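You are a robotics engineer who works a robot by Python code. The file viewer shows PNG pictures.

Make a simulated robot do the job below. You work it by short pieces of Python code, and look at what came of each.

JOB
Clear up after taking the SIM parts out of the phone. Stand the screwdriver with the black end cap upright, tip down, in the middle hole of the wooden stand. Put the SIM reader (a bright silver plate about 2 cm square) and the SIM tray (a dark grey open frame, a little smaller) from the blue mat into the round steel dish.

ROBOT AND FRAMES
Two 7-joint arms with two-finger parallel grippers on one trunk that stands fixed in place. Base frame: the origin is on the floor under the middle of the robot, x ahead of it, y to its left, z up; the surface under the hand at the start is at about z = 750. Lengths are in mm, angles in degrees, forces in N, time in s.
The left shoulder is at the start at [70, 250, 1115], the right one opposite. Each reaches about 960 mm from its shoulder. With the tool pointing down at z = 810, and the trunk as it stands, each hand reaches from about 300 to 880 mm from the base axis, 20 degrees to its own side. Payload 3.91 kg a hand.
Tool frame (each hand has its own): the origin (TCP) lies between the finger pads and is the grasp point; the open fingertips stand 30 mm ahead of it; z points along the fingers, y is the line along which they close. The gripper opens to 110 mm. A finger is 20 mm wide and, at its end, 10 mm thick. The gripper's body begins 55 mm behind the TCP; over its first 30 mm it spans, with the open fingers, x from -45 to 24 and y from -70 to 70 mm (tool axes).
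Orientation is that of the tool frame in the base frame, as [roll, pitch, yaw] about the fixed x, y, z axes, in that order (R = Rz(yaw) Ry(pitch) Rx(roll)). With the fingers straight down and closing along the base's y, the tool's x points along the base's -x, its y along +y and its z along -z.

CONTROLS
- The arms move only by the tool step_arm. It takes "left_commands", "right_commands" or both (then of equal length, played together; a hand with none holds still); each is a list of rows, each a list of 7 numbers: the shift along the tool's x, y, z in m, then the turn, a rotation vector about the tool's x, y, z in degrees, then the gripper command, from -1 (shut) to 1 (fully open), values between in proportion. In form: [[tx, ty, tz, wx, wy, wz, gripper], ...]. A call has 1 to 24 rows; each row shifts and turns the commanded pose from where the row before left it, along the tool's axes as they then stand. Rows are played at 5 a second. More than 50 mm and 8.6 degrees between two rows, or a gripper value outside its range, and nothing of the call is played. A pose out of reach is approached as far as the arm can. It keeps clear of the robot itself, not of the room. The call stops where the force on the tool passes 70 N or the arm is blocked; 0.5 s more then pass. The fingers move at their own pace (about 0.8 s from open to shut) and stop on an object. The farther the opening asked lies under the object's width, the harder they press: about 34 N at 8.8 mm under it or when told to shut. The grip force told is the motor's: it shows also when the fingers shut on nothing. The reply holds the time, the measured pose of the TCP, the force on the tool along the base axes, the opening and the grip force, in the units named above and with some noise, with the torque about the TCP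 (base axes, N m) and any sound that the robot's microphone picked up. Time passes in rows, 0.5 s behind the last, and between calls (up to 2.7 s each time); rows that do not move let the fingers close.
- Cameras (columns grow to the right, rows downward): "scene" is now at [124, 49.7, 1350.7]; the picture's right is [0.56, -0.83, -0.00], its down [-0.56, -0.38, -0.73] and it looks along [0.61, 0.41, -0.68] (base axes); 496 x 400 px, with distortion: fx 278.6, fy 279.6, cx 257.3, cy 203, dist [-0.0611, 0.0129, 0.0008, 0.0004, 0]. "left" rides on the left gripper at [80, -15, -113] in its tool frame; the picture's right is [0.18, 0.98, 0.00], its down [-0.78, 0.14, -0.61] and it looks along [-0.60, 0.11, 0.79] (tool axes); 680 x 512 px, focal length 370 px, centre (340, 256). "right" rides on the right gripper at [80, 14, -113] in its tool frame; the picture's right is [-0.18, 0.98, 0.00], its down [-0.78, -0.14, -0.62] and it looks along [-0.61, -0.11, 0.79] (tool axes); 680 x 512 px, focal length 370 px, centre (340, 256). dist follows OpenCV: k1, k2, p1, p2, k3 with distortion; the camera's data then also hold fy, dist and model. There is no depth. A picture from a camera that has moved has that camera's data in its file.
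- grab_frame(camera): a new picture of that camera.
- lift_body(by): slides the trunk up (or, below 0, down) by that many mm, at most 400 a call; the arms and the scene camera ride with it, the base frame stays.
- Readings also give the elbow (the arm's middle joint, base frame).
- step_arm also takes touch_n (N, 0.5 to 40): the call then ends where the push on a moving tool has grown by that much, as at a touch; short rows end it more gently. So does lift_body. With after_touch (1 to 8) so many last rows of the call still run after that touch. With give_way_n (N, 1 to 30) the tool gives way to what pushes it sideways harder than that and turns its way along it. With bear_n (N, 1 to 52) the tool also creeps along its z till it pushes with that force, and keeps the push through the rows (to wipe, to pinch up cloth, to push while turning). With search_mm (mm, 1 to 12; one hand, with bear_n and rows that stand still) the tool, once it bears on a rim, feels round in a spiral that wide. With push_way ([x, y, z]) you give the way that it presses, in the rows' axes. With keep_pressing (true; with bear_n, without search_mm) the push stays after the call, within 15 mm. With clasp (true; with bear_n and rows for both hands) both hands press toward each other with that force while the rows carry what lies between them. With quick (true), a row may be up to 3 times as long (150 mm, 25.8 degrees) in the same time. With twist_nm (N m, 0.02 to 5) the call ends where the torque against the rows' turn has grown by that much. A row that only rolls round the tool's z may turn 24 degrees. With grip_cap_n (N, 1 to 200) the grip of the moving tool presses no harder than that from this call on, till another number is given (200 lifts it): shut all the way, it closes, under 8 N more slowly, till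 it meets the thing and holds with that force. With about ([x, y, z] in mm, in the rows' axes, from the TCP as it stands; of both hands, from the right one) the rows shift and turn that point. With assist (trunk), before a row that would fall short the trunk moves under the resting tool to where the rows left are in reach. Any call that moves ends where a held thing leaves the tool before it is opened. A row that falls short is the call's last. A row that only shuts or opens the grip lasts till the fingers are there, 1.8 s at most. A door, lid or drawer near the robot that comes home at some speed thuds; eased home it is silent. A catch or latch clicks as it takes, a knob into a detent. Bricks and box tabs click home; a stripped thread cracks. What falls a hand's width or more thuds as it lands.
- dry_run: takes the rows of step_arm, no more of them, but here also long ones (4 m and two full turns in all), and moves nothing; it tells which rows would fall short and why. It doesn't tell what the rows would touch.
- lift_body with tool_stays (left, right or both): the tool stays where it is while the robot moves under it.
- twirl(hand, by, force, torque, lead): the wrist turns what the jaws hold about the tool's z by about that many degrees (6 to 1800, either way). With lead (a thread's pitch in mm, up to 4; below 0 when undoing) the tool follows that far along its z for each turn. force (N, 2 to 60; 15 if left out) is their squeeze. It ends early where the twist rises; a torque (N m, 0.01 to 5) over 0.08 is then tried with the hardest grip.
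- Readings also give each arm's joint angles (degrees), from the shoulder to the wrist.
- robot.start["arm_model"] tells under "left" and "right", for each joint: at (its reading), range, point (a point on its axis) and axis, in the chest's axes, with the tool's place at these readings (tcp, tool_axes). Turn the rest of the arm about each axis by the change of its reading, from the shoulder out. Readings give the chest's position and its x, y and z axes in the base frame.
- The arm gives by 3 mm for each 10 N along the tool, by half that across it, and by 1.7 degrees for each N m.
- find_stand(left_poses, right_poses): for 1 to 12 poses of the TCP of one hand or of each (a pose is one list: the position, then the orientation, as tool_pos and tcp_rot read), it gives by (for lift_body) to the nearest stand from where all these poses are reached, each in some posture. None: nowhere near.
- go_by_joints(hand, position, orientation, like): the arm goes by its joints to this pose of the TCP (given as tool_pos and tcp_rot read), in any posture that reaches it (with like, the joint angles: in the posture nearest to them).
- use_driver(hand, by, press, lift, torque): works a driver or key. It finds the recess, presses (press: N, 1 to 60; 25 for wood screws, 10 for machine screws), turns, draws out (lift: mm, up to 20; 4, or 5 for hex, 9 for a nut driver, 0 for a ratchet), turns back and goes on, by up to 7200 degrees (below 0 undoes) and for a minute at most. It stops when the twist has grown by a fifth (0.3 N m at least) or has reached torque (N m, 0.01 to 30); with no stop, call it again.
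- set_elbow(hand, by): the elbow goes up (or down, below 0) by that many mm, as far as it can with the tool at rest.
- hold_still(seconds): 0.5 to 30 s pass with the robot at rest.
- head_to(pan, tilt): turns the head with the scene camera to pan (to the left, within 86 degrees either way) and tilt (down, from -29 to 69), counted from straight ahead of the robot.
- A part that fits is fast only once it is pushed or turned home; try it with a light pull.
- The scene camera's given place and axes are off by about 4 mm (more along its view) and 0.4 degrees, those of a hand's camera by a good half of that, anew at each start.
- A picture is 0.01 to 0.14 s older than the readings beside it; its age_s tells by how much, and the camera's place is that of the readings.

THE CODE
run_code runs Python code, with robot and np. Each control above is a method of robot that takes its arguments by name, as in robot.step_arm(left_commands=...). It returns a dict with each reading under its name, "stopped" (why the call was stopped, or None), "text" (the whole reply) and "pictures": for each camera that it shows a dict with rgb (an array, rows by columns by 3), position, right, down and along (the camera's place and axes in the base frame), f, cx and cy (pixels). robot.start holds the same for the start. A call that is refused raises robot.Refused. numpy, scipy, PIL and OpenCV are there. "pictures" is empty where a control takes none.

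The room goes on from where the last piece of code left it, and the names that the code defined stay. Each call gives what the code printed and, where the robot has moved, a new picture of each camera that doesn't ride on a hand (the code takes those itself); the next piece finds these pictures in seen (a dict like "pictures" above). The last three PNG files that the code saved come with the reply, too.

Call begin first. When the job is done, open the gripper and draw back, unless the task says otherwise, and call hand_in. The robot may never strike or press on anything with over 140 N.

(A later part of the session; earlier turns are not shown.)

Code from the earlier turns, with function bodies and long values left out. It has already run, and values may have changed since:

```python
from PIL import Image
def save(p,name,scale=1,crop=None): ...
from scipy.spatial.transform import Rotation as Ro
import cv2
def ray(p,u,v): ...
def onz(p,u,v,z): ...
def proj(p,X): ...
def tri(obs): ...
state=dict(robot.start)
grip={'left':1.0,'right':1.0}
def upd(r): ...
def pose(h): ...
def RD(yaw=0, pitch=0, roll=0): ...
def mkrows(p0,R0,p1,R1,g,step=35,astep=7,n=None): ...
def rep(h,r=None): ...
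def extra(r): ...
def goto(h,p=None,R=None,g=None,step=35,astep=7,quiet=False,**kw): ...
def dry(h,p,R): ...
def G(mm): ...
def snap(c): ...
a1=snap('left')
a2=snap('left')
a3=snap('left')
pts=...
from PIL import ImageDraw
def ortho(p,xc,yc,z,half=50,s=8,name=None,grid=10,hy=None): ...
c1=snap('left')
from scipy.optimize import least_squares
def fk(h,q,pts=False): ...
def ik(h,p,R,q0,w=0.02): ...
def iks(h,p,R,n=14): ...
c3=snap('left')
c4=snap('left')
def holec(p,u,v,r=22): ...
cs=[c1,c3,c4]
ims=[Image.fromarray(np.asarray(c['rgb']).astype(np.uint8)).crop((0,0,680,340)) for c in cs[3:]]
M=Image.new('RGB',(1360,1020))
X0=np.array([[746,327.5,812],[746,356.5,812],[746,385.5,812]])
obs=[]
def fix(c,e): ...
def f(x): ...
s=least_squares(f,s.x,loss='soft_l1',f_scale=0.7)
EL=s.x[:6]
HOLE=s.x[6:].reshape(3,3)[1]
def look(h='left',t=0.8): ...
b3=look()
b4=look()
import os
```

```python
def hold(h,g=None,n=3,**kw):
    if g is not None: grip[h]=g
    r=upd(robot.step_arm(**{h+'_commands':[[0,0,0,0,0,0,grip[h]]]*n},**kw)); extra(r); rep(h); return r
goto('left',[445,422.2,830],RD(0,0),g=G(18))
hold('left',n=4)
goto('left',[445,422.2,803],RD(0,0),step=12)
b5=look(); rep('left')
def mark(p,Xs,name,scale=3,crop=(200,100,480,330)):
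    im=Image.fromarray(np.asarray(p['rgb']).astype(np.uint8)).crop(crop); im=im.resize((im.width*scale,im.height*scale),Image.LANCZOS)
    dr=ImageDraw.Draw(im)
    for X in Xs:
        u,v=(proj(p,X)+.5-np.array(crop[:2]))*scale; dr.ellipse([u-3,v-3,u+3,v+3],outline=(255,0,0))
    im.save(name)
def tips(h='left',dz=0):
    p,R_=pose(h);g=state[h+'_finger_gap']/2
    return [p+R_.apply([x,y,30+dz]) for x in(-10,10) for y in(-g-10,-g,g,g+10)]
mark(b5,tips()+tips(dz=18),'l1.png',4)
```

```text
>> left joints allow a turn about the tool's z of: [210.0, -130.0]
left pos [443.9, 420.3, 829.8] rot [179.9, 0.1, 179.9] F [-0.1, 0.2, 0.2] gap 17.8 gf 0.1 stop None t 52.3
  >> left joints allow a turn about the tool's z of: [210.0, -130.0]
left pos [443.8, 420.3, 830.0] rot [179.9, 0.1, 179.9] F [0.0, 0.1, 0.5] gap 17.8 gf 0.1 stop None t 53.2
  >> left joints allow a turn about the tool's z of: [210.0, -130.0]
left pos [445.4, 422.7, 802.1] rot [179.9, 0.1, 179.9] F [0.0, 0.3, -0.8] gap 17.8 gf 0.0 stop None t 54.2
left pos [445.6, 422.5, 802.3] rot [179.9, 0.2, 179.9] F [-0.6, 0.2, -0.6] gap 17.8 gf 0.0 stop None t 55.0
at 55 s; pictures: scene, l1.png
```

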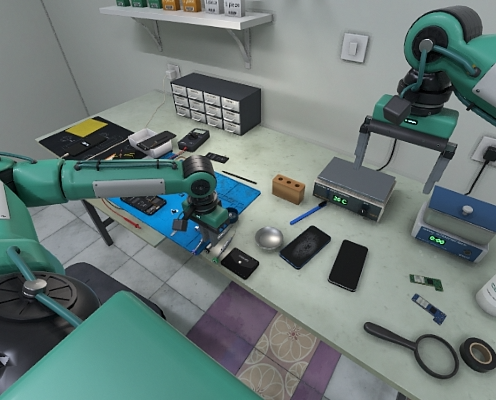

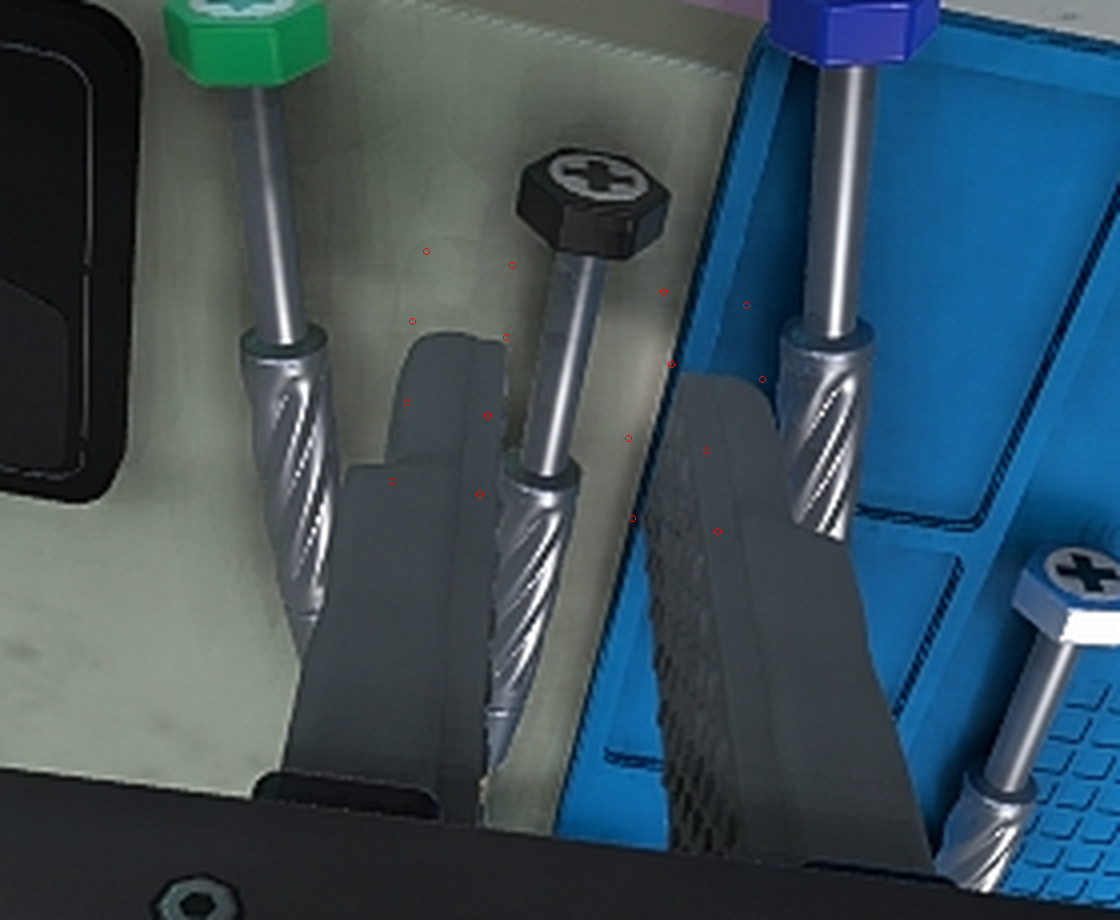

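```python
goto('left',[445,422.0,790],RD(0,0),step=5,touch_n=3)
goto('left',[445,422.0,779],RD(0,0),step=0.8,touch_n=2.5)
b6=look(); rep('left')
mark(b6,tips(),'l1.png',4)
```

```text
>> left joints allow a turn about the tool's z of: [210.0, -130.0]
left pos [445.6, 422.2, 791.8] rot [-179.7, -0.2, -180.0] F [0.2, -0.9, 0.1] gap 17.8 gf 0.1 stop None t 56.0
  >> left joints allow a turn about the tool's z of: [210.0, -130.0] | stopped in row 9 (left hand): the force on the tool changed by as much as was asked; the commanded pose now lies on the row's line, as far along as the tool got
left pos [446.0, 422.7, 786.3] rot [-179.7, -0.2, -180.0] F [-0.5, -0.7, 1.7] gap 17.7 gf 0.1 stop stopped in row 9 (left hand): the force on the tool changed by as much as was asked; the commanded pose now lies on the row's line, as far along as the tool got t 58.3
left pos [446.0, 422.7, 786.3] rot [-179.7, -0.2, -180.0] F [0.4, -0.2, 0.8] gap 17.7 gf 0.1 stop None t 59.1
at 59 s; pictures: scene, l1.png
```

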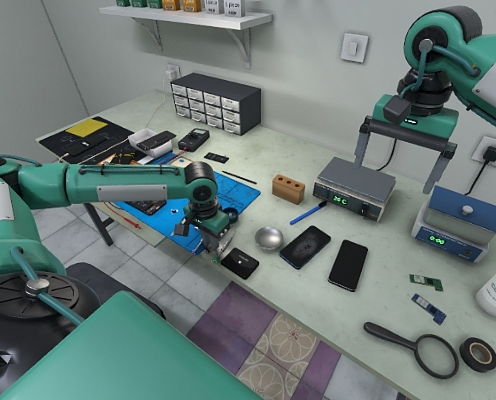

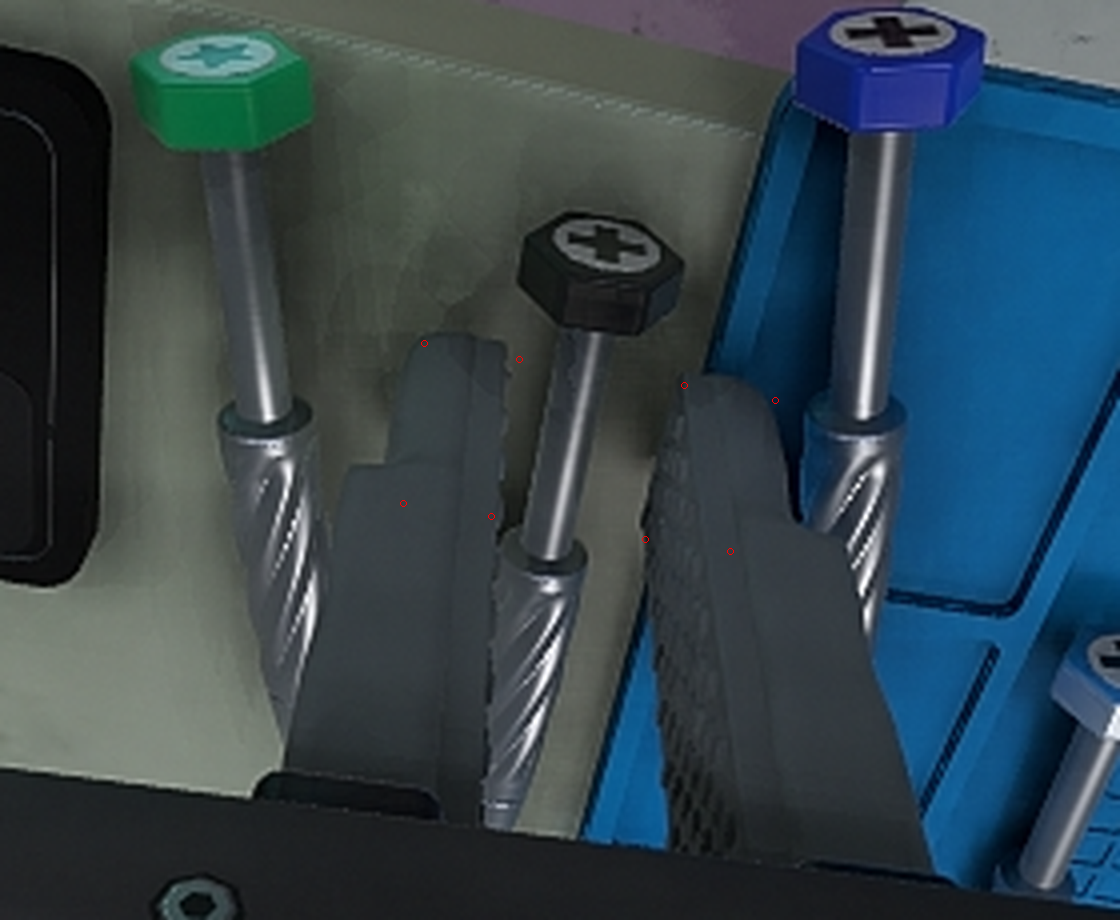

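```python
r=upd(robot.hold_still(seconds=2)); print(r['text'])
for i in range(4):
    r=upd(robot.hold_still(seconds=0.5)); c=snap('left'); p,R_=pose('left')
    print(p,state['left_tcp_rot'],R_.inv().apply(c['position']-p),R_.inv().apply(c['along']).round(4)*100,c['position'],state['left_wrist_force'])
print(b5['position'],b6['position'])
```

```text
clock: 61.1
left_tool_pos: [446.0, 422.7, 786.3]
left_tcp_rot: [-179.7, -0.2, -180.0]
left_wrist_force: [0.0, -0.7, 0.3]
left_mean force: [0.24, -0.92, 0.75]
left_ft_torque: [-0.02, 0.0, -0.02]
left_finger_gap: 17.7
left_grasp_force: 0.0
left_joint angles: [51.5, 78.2, -69.4, 117.9, 75.4, -78.2, 39.7]
left_elbow: [155.8, 637.6, 1061.3]
right_tool_pos: [572.6, 72.1, 1085.6]
right_tcp_rot: [-179.9, -0.1, -180.0]
right_wrist_force: [0.7, 0.4, 0.9]
right_mean force: [0.08, -0.11, -0.01]
right_ft_torque: [-0.03, 0.02, 0.02]
right_finger_gap: 110.4
right_grasp_force: 0.0
right_joint angles: [97.3, 5.5, -74.9, 80.1, -85.4, 106.7, -103.7]
right_elbow: [466.3, -269.0, 1170.5]
trunk travel left (down, up): [-549.0, 391.0]
chest position: [3.9, 1.8, 1115.0]
chest axes: [[1.0, 0.0, -0.0035], [0.0, 1.0, -0.0018], [0.0035, 0.0018, 1.0]]
head pan, tilt: [34.1, 42.7]
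[446.  422.7 786.3] [-179.7, -0.2, -180.0] [  81.19  -15.28 -111.54] [-60.54  10.82  78.86] [365.2 408.  898.2] [0.0, -1.0, 0.9]
[446.  422.8 786.3] [-179.7, -0.2, -180.0] [  81.19  -15.38 -111.54] [-60.54  10.82  78.86] [365.2 408.  898.2] [0.5, 0.1, 0.4]
[446.  422.8 786.3] [-179.7, -0.2, -180.0] [  81.19  -15.38 -111.54] [-60.54  10.82  78.86] [365.2 408.  898.2] [-0.2, -1.4, 0.6]
[446.  422.8 786.3] [-179.7, -0.2, -180.0] [  81.19  -15.38 -111.54] [-60.54  10.82  78.86] [365.2 408.  898.2] [-0.8, -1.1, 1.1]
[363.52 407.43 914.24] [364.11 406.72 896.56]
at 63 s; pictures: scene
```

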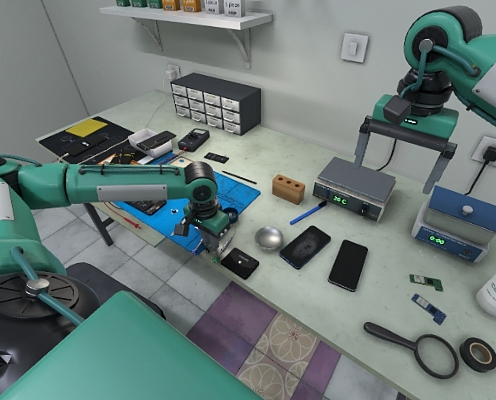

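```python
def cropm(ps,X,name,r=30,s=8):
    ims=[]
    for p in ps:
        u,v=proj(p,X);u0,v0=int(round(u))-r,int(round(v))-r
        im=Image.fromarray(np.asarray(p['rgb']).astype(np.uint8)).crop((u0,v0,u0+2*r,v0+2*r)).resize((2*r*s,2*r*s),Image.BICUBIC)
        dr=ImageDraw.Draw(im);a,b=(u-u0+.5)*s,(v-v0+.5)*s;dr.ellipse([a-3,b-3,a+3,b+3],outline=(255,0,0));dr.text((2,2),f'{u0},{v0}',fill=(255,255,0))
        ims.append(np.array(im))
    Image.fromarray(np.hstack(ims)).save(name)
ob=[(b3,625/2-.5,62/2-.5),(b4,858/2-.5,174/2-.5),(b5,200+598/4-.5,100+176/4-.5),(b6,200+605/4-.5,100+243/4-.5)]
X,res=tri(ob);print(X,res)
cropm([b3,b4,b5,b6],X,'m.png',22,8)
ortho(b5,440,424,754,35,10,'o1.png',hy=45,grid=5);ortho(b6,440,424,754,35,10,'o2.png',hy=45,grid=5)
```

```text
[422.1  420.82 756.86] [1.15 1.09 0.55 0.89]
at 63 s; pictures: m.png, o1.png, o2.png
```

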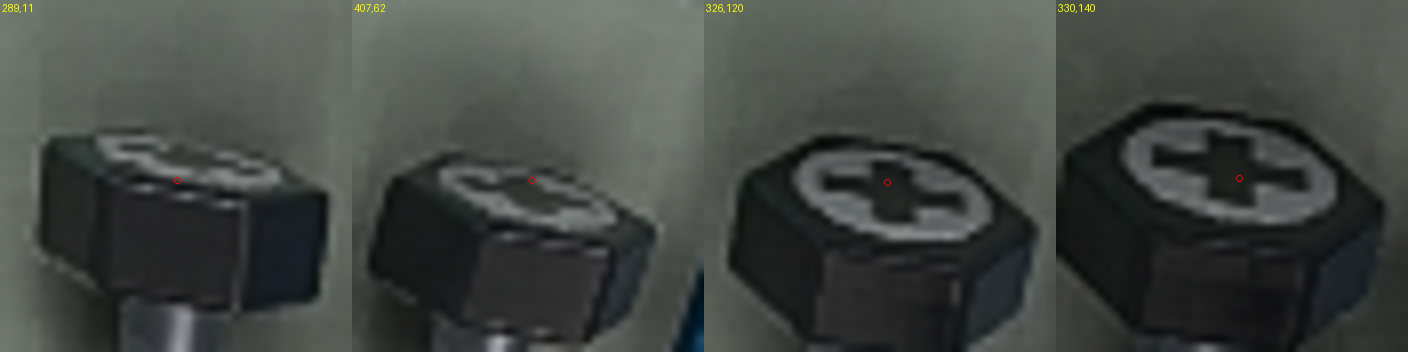

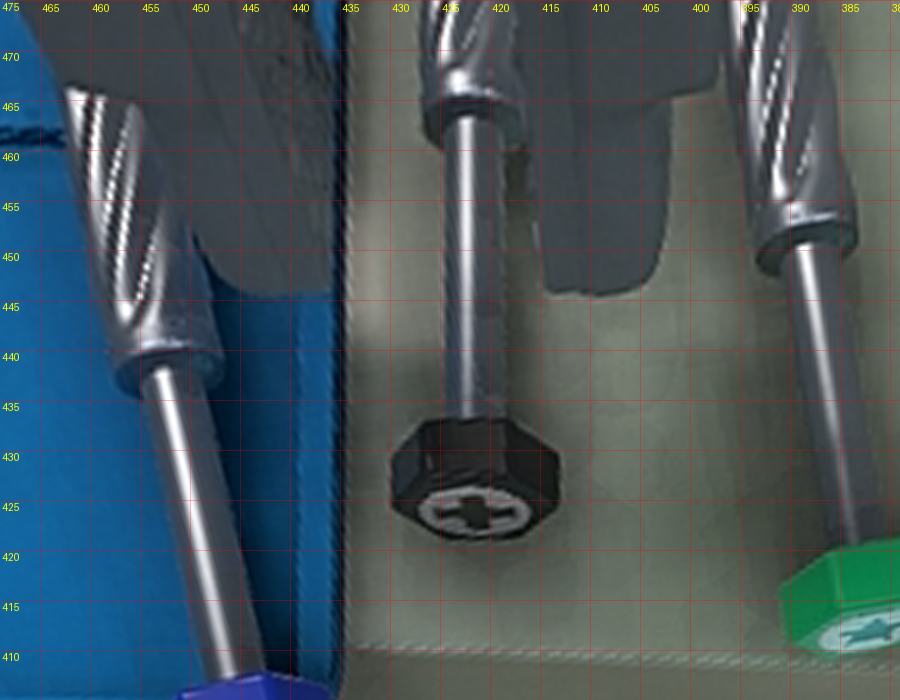

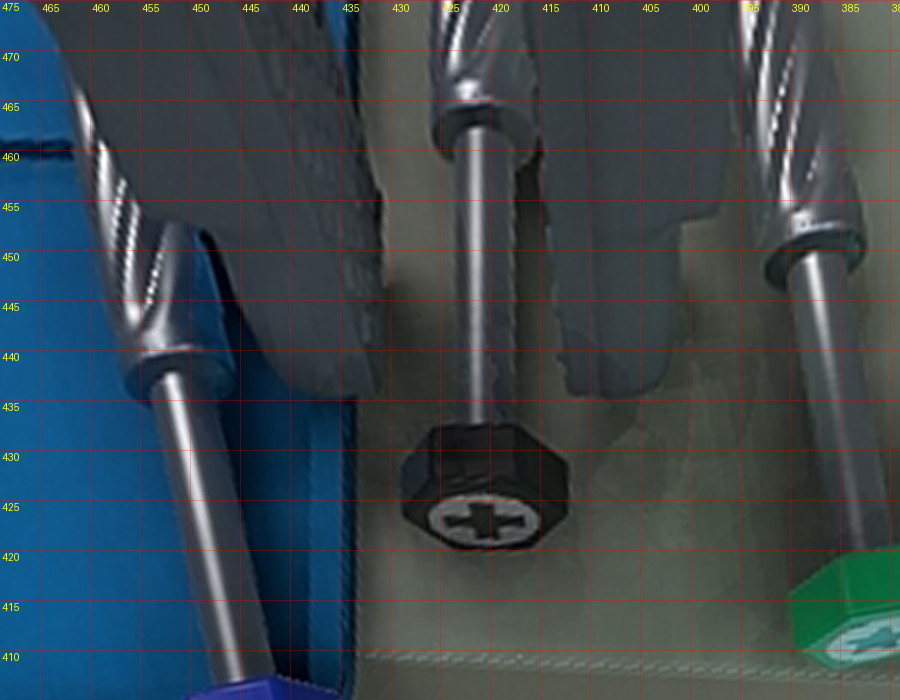

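```python
def rel(h,d,g=None,n=None,step=2,pad=0,**kw):
    p0,R0=pose(h)
    if g is not None: grip[h]=g
    if n is None: n=max(1,int(np.ceil(np.linalg.norm(d)/step)))
    t=R0.inv().apply(np.array(d,float)/n)/1000
    rows=[[*map(float,t),0,0,0,grip[h]]]*n+[[0,0,0,0,0,0,grip[h]]]*pad
    r=upd(robot.step_arm(**{h+'_commands':rows},**kw)); extra(r); rep(h); return r
def extra(r):
    keys=('clock','left_','right_','trunk travel','chest','head pan','left joints allow','right joints allow')
    t=[l for l in r['text'].split('\n') if not l.startswith(keys) or 'mean force' in l and l.startswith('left')]
    if t: print('  >>',' | '.join(t))
rel('left',[0,0,-0.8],pad=4)
rel('left',[0,0,1.2],pad=4)
rel('left',[0,-1.2,0],pad=2)
hold('left',G(10),n=5)
b7=look(); ortho(b7,450,424,755,40,10,'o1.png',hy=45,grid=5); mark(b7,tips(),'l1.png',4)
```

```text
>> left_mean force: [0.04, -0.89, 2.68]
left pos [446.0, 422.8, 786.2] rot [-179.7, -0.2, -180.0] F [0.4, -0.7, 2.4] gap 17.7 gf 0.1 stop None t 64.2
  >> left_mean force: [-0.13, -0.18, 0.19]
left pos [444.8, 422.8, 786.0] rot [-179.7, -0.2, -180.0] F [-0.3, 0.4, -0.1] gap 17.7 gf 0.1 stop None t 65.3
  >> left_mean force: [-0.19, 0.07, -0.11]
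left pos [445.2, 421.2, 785.7] rot [-179.7, -0.2, -180.0] F [-0.3, -0.2, 0.5] gap 17.7 gf 0.0 stop None t 66.0
  >> left_mean force: [-0.2, 0.26, -0.09]
left pos [445.0, 421.3, 785.5] rot [-179.9, 0.1, 180.0] F [0.5, 0.0, -0.1] gap 9.6 gf 0.1 stop None t 67.4
at 68 s; pictures: scene, o1.png, l1.png
```

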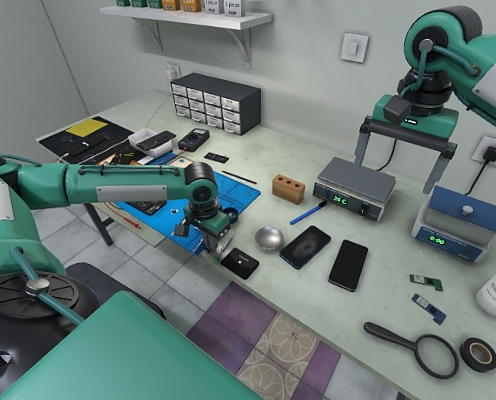

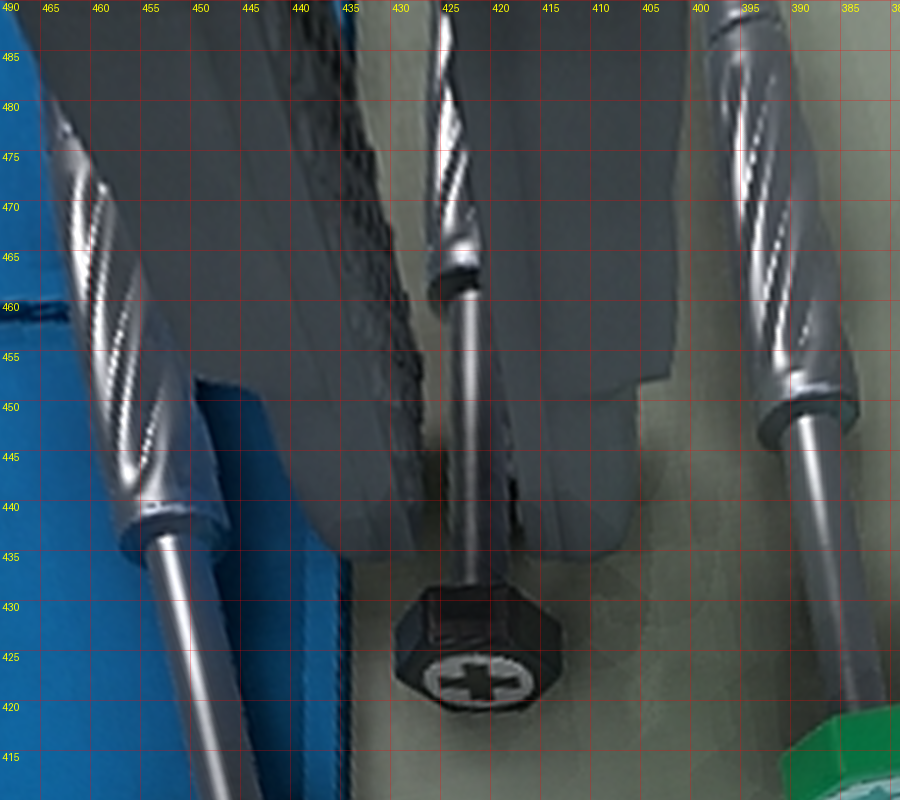

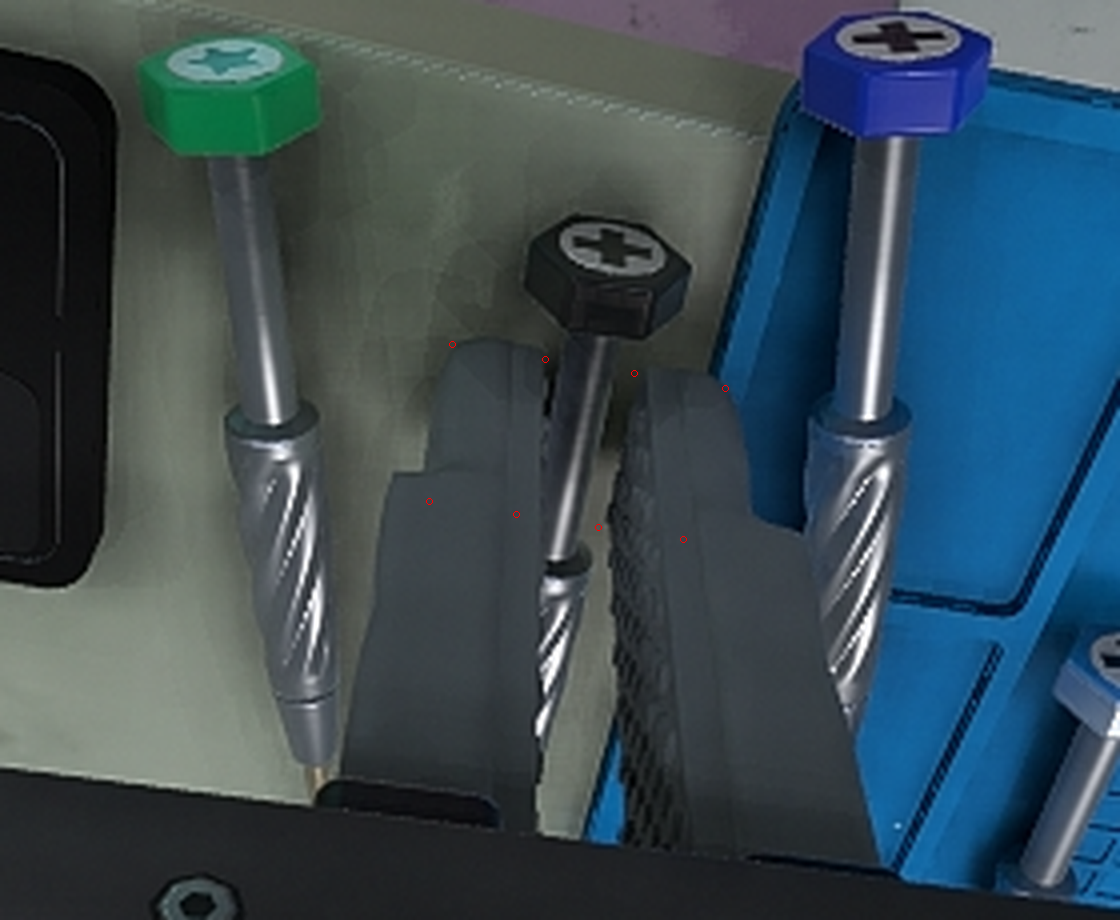

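```python
rel('left',[0,-5,0],step=0.7,pad=3,touch_n=4)
b8=look(); ortho(b8,450,424,755,40,10,'o1.png',hy=45,grid=5)
rel('left',[0,0,-7],step=0.6,touch_n=2.5)
b9=look(); rep('left'); print(state['left_mean force']); mark(b9,tips(),'l1.png',4)
```

```text
>> left_mean force: [0.04, -0.06, 0.0]
left pos [444.2, 414.9, 786.5] rot [-179.9, 0.1, 180.0] F [0.5, -0.9, 0.6] gap 9.6 gf 0.0 stop None t 70.6
  >> stopped in row 12 (left hand): the force on the tool changed by as much as was asked; the commanded pose now lies on the row's line, as far along as the tool got
left pos [445.9, 415.6, 779.6] rot [-179.9, 0.1, 180.0] F [-0.3, -0.3, 0.9] gap 9.6 gf 0.1 stop stopped in row 12 (left hand): the force on the tool changed by as much as was asked; the commanded pose now lies on the row's line, as far along as the tool got t 74.5
left pos [446.0, 415.6, 779.6] rot [-179.9, 0.1, 180.0] F [-1.0, -0.5, 0.5] gap 9.6 gf 0.0 stop None t 75.3
[-0.27, -0.43, 0.62]
at 75 s; pictures: scene, o1.png, l1.png
```

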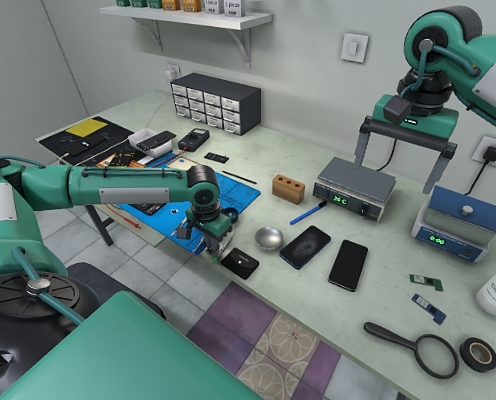

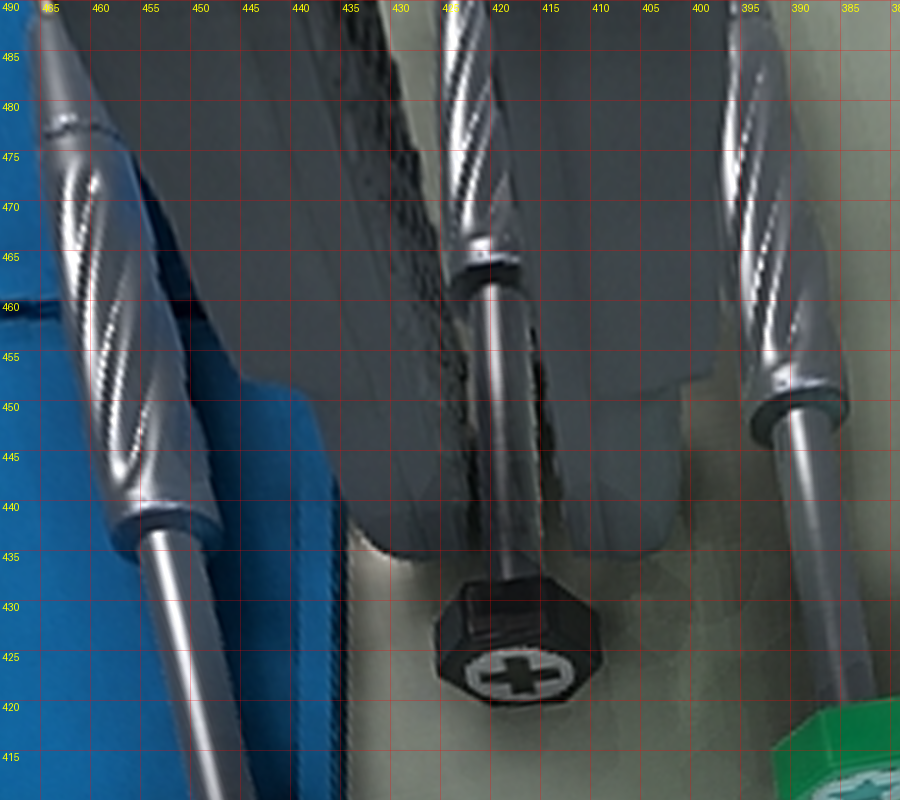

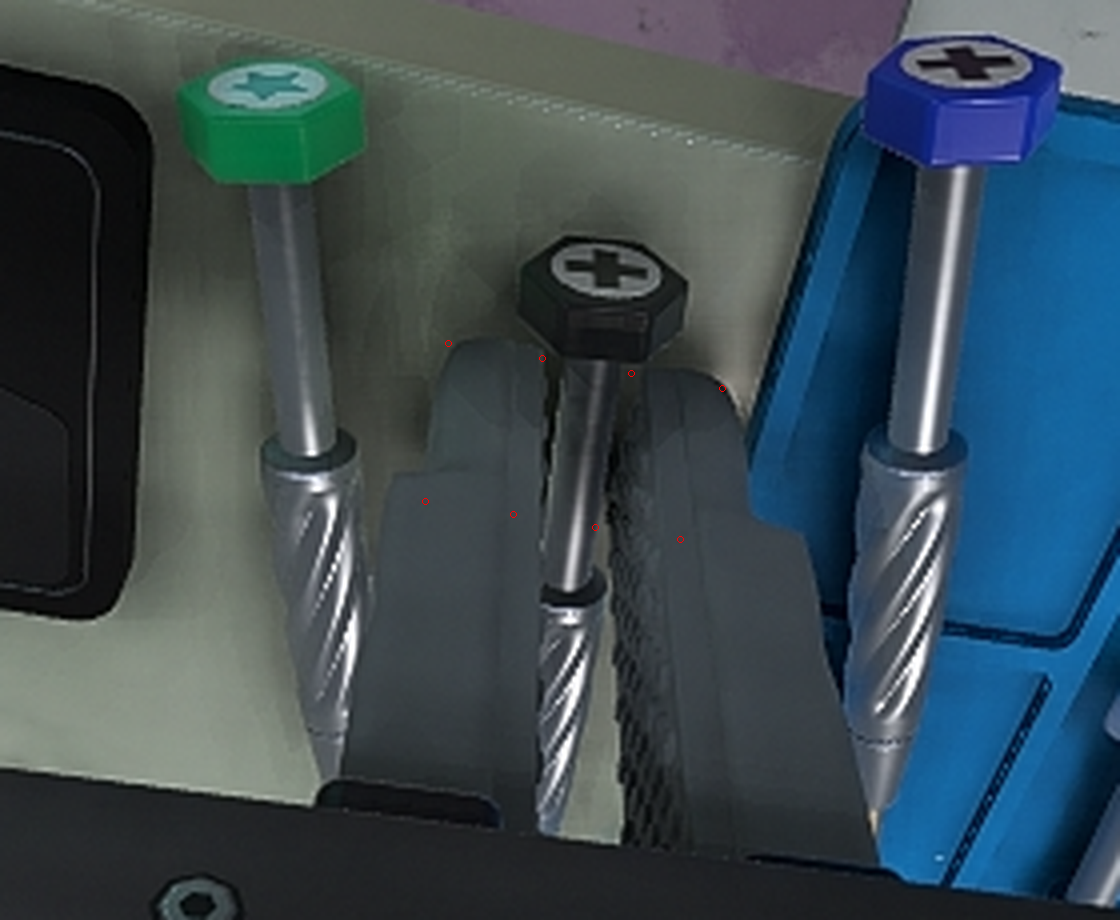

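```python
rel('left',[0,0,0.8],pad=2)
hold('left',-1,n=8,grip_cap_n=25)
b10=look(); rep('left'); pg,Rg=pose('left')
rel('left',[0,0,30],step=4,pad=2)
b11=look(); rep('left')
save(b10,'l1.png',4,(200,100,480,330));save(b11,'l2.png',4,(200,100,480,330))
```

```text
>> left_mean force: [-0.17, 0.09, -0.13]
left pos [444.9, 415.3, 780.2] rot [-179.9, 0.1, 180.0] F [0.3, -0.3, -0.1] gap 9.6 gf 0.1 stop None t 75.9
  >> left_mean force: [0.05, -0.09, 0.29]
left pos [445.0, 415.7, 780.1] rot [-179.7, 0.1, 179.9] F [0.3, -0.1, 0.7] gap 4.5 gf 21.2 stop None t 77.9
left pos [445.0, 415.7, 780.1] rot [-179.7, 0.1, 179.9] F [0.4, -0.8, 0.7] gap 4.5 gf 21.2 stop None t 78.7
  >> left_mean force: [0.1, 0.0, 0.1]
left pos [444.7, 416.1, 810.2] rot [-179.7, 0.0, 179.9] F [-0.3, -1.0, -0.6] gap 4.5 gf 21.3 stop None t 80.8
left pos [444.7, 416.1, 810.0] rot [-179.7, 0.0, 179.9] F [0.3, -0.2, -0.7] gap 4.5 gf 20.9 stop None t 81.6
at 82 s; pictures: scene, l1.png, l2.png
```

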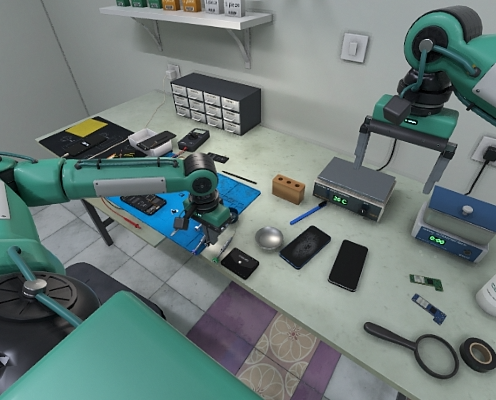

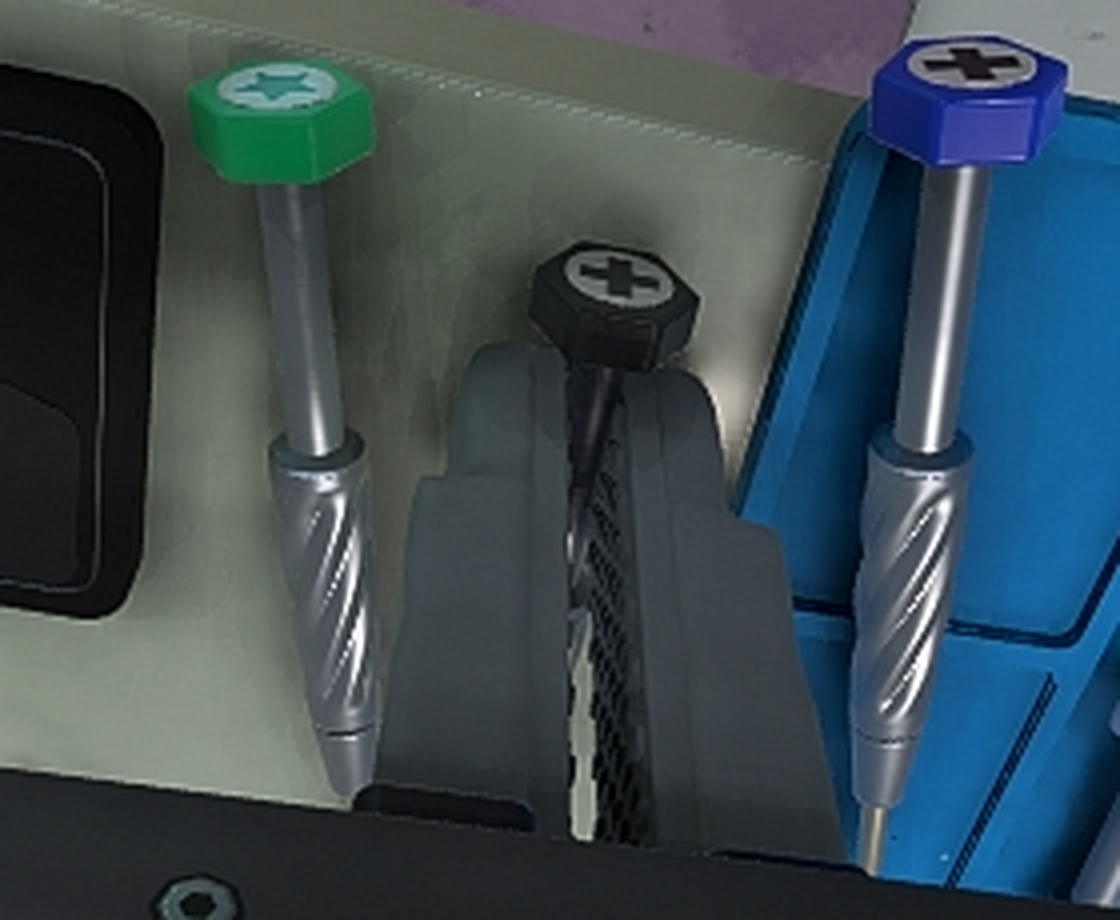

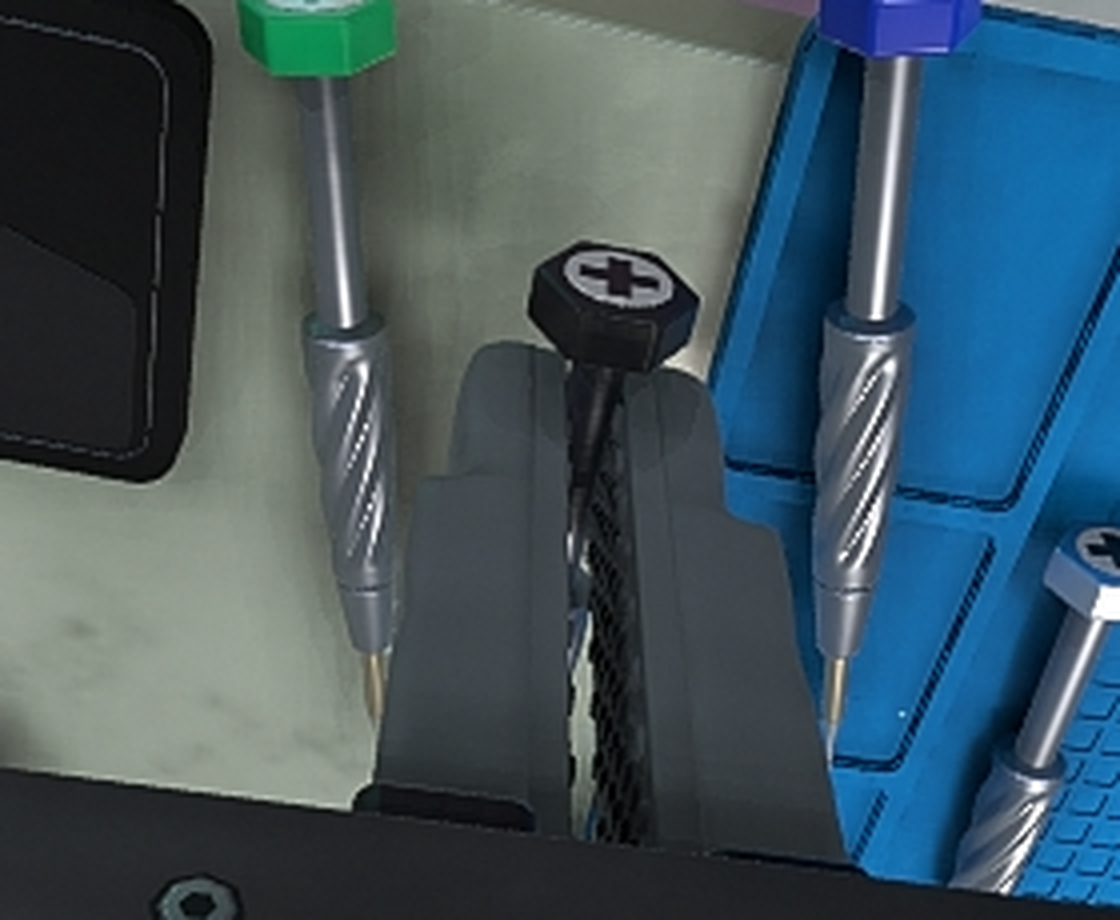

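```python
goto('left',[480,420,980],RD(0,0),step=20)
print(state['left_joint angles'],state['left_elbow'])
RI=RD(180,-88)
print(RI.apply([0,0,1]),RI.apply([-1,0,0.04]),RI.as_euler('xyz',degrees=True))
o=iks('left',[650,380,1000],RI)
q0=np.array(state['left_joint angles'])
for q1,m in o:
    if np.abs(q1-q0)[:4].max()<70:
        print(q1.round(0))
        for t in np.linspace(0,1,6):
            p,R_=fk('left',q0+(q1-q0)*t); print('    ',p.round(0),R_.apply([0,0,1]),(p+R_.apply([-90,0,27])).round(0))
```

```text
left pos [480.0, 418.7, 980.4] rot [-179.9, -0.3, -180.0] F [-1.1, 0.6, -0.9] gap 4.5 gf 21.2 stop None t 84.0
[68.2, 74.2, -55.3, 115.7, 90.5, -104.9, 39.8] [188.7, 628.6, 1079.8]
[ 1.   -0.   -0.03] [ 0.01 -0.   -1.  ] [-180.  -88.   -0.]
    [ 49.  72. -61. 119. -15. -44. -88.] margin 25 elbow [ 183.  625. 1031.]
    [ 23.  -5.  26. 119.  25. -58. 150.] margin 18 elbow [240. 222. 754.]
    [  17.    9.   16.  119. -157.   52.  -12.] margin 7 elbow [207. 315. 744.]
    [ 70.  74. -85. 119. 162.  46. 101.] margin 2 elbow [ 193.  629. 1072.]
[ 70.  74. -85. 119. 162.  46. 101.]
     [478. 417. 984.] [-0.  0. -1.] [568. 417. 957.]
     [508. 317. 975.] [ 0.14 -0.48 -0.87] [599. 324. 955.]
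     [ 541.  249. 1006.] [ 0.32 -0.79 -0.53] [626. 270. 974.]
     [ 588.  240. 1042.] [ 0.58 -0.8  -0.16] [656. 268. 984.]
     [ 635.  291. 1044.] [ 0.87 -0.49  0.03] [680. 310. 964.]
     [ 650.  380. 1000.] [ 1.   -0.   -0.03] [674. 380. 909.]
[ 49.  72. -61. 119. -15. -44. -88.]
     [478. 417. 984.] [-0.  0. -1.] [568. 417. 957.]
     [538. 438. 961.] [ 0.3   0.15 -0.94] [626. 405. 955.]
     [590. 453. 960.] [ 0.58  0.27 -0.77] [656. 387. 952.]
     [629. 451. 974.] [ 0.8   0.3  -0.52] [667. 374. 936.]
     [650. 426. 992.] [ 0.95  0.2  -0.25] [669. 373. 916.]
     [ 650.  380. 1000.] [ 1.   -0.   -0.03] [674. 380. 909.]
at 84 s; pictures: scene
```

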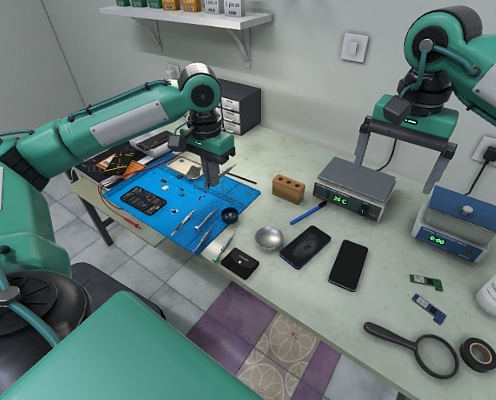

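```python
try:
    r=upd(robot.go_by_joints(hand='left',position=[650,380,1000],orientation=[-180,-88,0],like=[49,72,-61,119,-15,-44,-88])); extra(r); rep('left')
except robot.Refused as e: print('refused',e)
print(state['left_joint angles'],state['left_elbow'])
e1=look(); save(e1,'l1.png',1.5)
sc=snap('scene'); save(sc,'s.png',5,(200,60,400,260))
```

```text
left pos [649.6, 380.8, 1000.0] rot [-177.3, -87.9, -2.7] F [0.1, 0.1, -0.3] gap 4.7 gf 21.3 stop None t 89.0
[49.9, 72.3, -61.2, 119.9, -14.9, -45.1, -88.1] [181.9, 627.4, 1033.9]
at 90 s; pictures: scene, l1.png, s.png
```

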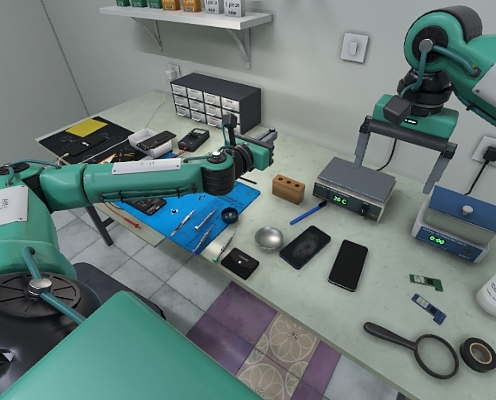

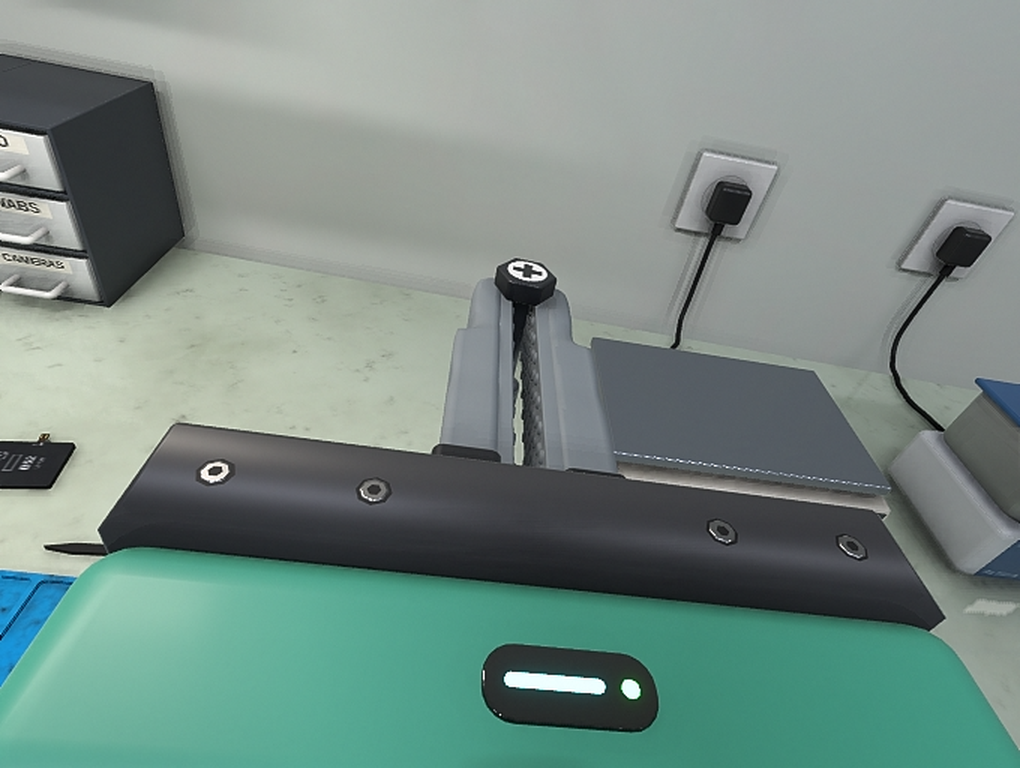

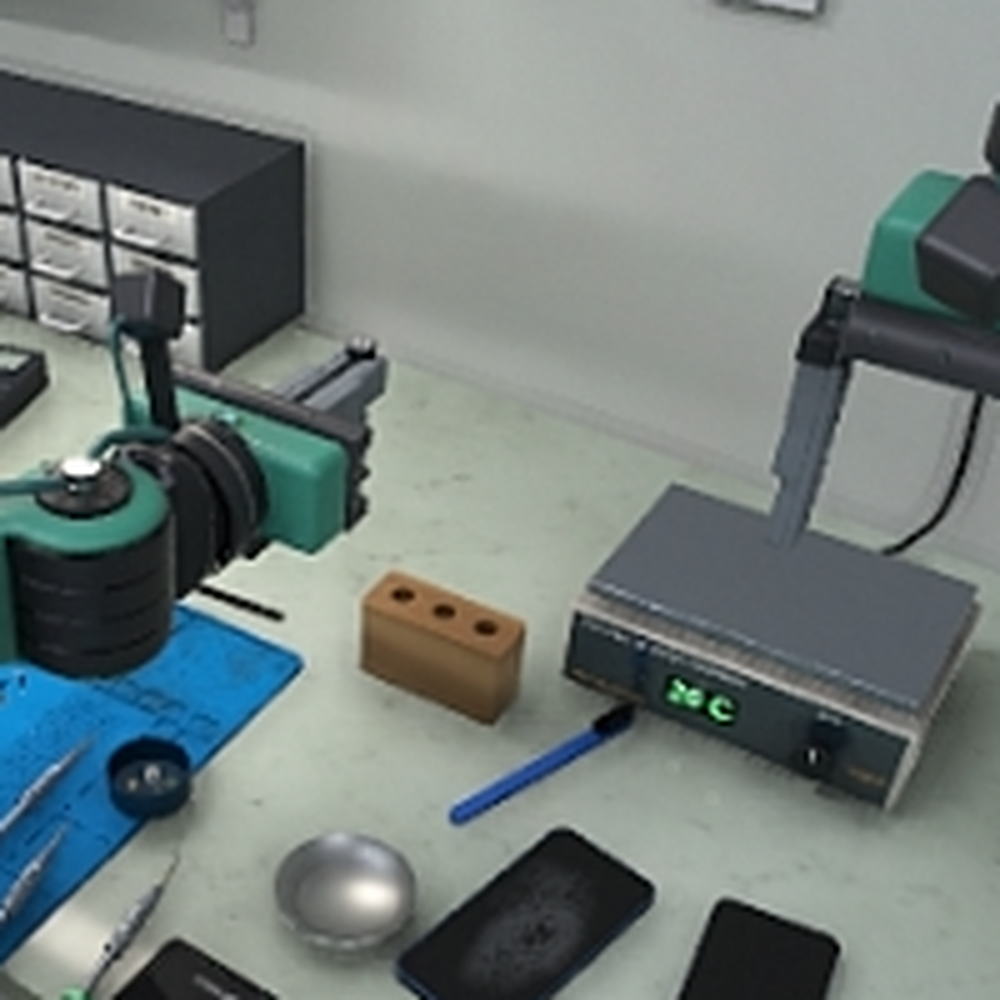

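```python
RV=RD(70,50)
dry('right',[690,160,930],RV)
o=iks('right',[690,160,930],RV,8)
print(state['right_joint angles'])
```

```text
right hand would fall short: row 11, 12 (row 11: joint 7 at its end (1 is at the shoulder); short by 4.0 mm and 2.0 degrees; another posture of the arm reaches the last pose; with assist the robot looks for a place from which the rows are in reach)
    [ 73.   9. -73.  75.  77. -49. -10.] margin 32 elbow [ 452. -292. 1002.]
    [  62.    3.  -55.   75. -116.   62.  165.] margin 7 elbow [ 429. -258.  937.]
[97.2, 5.5, -74.8, 80.2, -85.5, 106.8, -103.7]
at 90 s; pictures: scene
```

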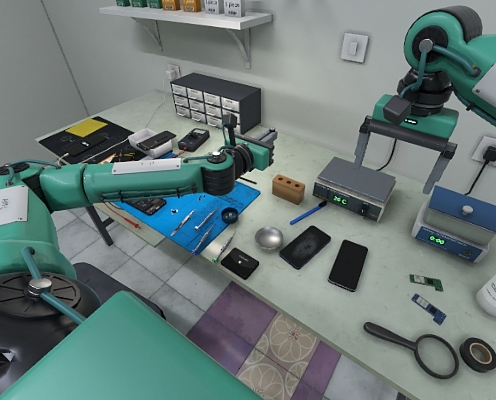

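```python
RV=RD(50,45)
dry('right',[670,160,935],RV)
goto('right',[670,160,935],RV)
print(state['right_joint angles'],state['right_elbow'])
TIP=np.array([-90,0,27.3])
p=np.array([HOLE[0],HOLE[1],842])-RI.apply(TIP);print(p)
dry('left',p,RI)
goto('left',p,RI,step=20)
print(state['left_joint angles'],state['left_elbow'])
upd(robot.hold_still(seconds=1)); rep('left')
f1=snap('right'); save(f1,'r.png',2,(0,0,680,340))
```

```text
every row is in reach
right pos [671.4, 159.3, 935.8] rot [179.8, 44.9, -130.2] F [-1.0, 0.0, -0.6] gap 110.4 gf 0.1 stop None t 92.9
[82.8, 9.6, -86.8, 84.8, -119.9, 51.3, -147.2] [466.4, -297.5, 1069.1]
[720.62 354.58 932.9 ]
every row is in reach
left pos [721.8, 353.2, 932.8] rot [169.6, -88.2, 10.5] F [0.7, -0.8, -0.5] gap 4.7 gf 21.3 stop None t 94.6
[46.1, 58.5, -59.9, 105.4, -23.6, -41.6, -87.4] [236.1, 581.7, 968.7]
left pos [721.6, 353.2, 933.1] rot [170.5, -88.1, 9.7] F [0.1, 0.1, -0.2] gap 4.7 gf 21.2 stop None t 95.6
at 96 s; pictures: scene, r.png
```

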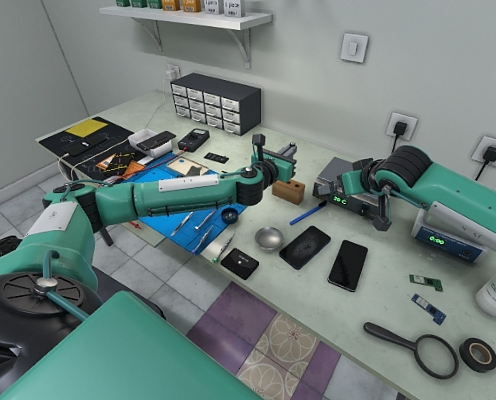

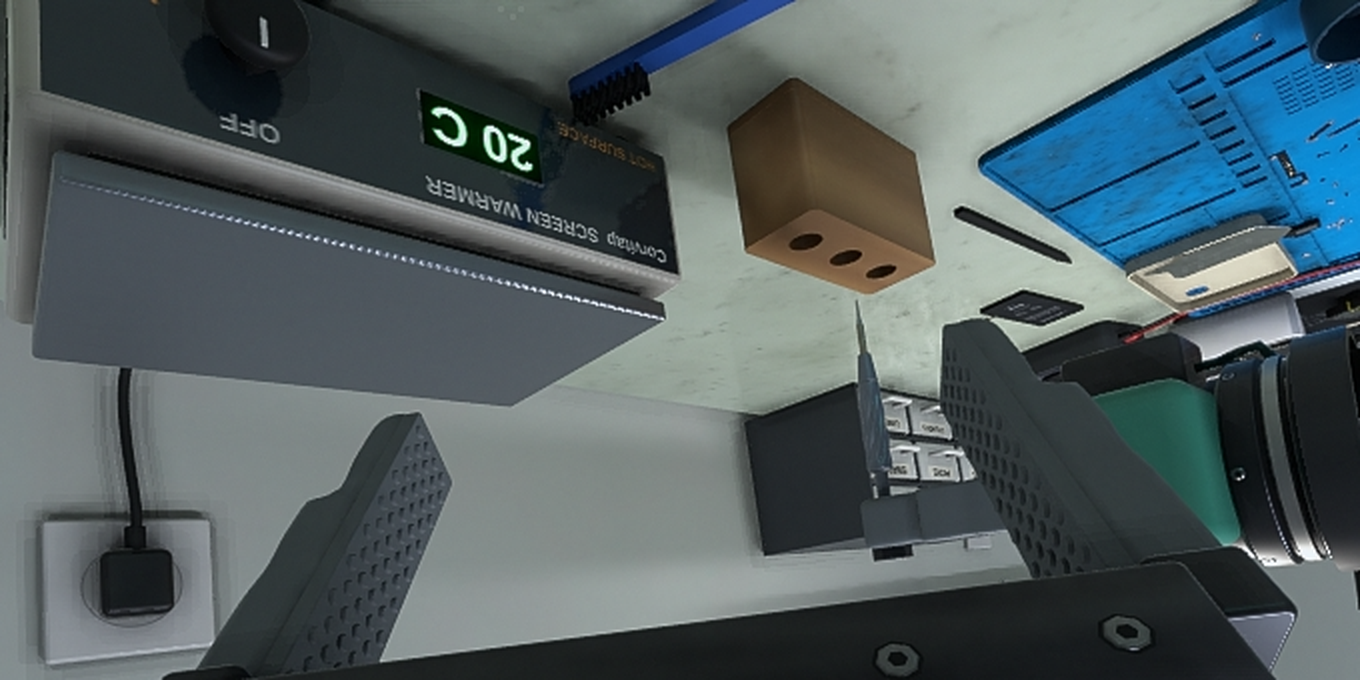

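```python
def side(p,C,name=None,hw=35,z0=780,z1=970,s=5,marks=()):
    C=np.array(C,float);d=C-np.array(p['position']);d[2]=0;d/=np.linalg.norm(d);rt=np.array([d[1],-d[0],0])
    H=int((z1-z0)*s);W=int(2*hw*s)
    A=-hw+(np.arange(W)+.5)/s;Z=z1-(np.arange(H)+.5)/s
    P=np.array([C[0],C[1],0])+A[None,:,None]*rt+Z[:,None,None]*np.array([0,0,1.])
    dd=P-np.array(p['position']);zz=dd@np.array(p['along'])
    u=p['cx']+p['f']*(dd@np.array(p['right']))/zz; v=p['cy']+p['f']*(dd@np.array(p['down']))/zz
    im=cv2.remap(np.asarray(p['rgb']).astype(np.uint8),u.astype(np.float32),v.astype(np.float32),cv2.INTER_CUBIC)
    im=Image.fromarray(np.clip(255*(im/255.)**0.75,0,255).astype(np.uint8));dr=ImageDraw.Draw(im,'RGBA')
    for z in range(int(z0),int(z1),10):
        r=(z1-z)*s;dr.line([(0,r),(W,r)],fill=(255,0,0,50));dr.text((2,r+1),str(z),fill=(255,255,0,255))
    for a in range(-int(hw//10)*10,int(hw)+1,10):
        c=(a+hw)*s;dr.line([(c,0),(c,H)],fill=(255,0,0,110 if a==0 else 40))
    for X in marks:
        o=np.array(p['position']);X=np.array(X);X2=o+(X-o)*((C-o)@d)/((X-o)@d)
        c=((X2-C)@rt+hw)*s;r=(z1-X2[2])*s;dr.ellipse([c-3,r-3,c+3,r+3],outline=(0,255,0,255))
    print('right of view =',rt)
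    if name: im.save(name)
    return im
def sdpts():
    p,R_=pose('left');return [p+R_.apply(TIP),p+R_.apply([22,0,22.8])]
side(f1,HOLE,'o1.png',hw=50,marks=sdpts()+[HOLE])
print(sdpts())
```

```text
right of view = [ 0.86 -0.51  0.  ]
[array([745.94, 352.79, 842.26]), array([745.11, 353.4 , 954.34])]
at 96 s; pictures: o1.png
```

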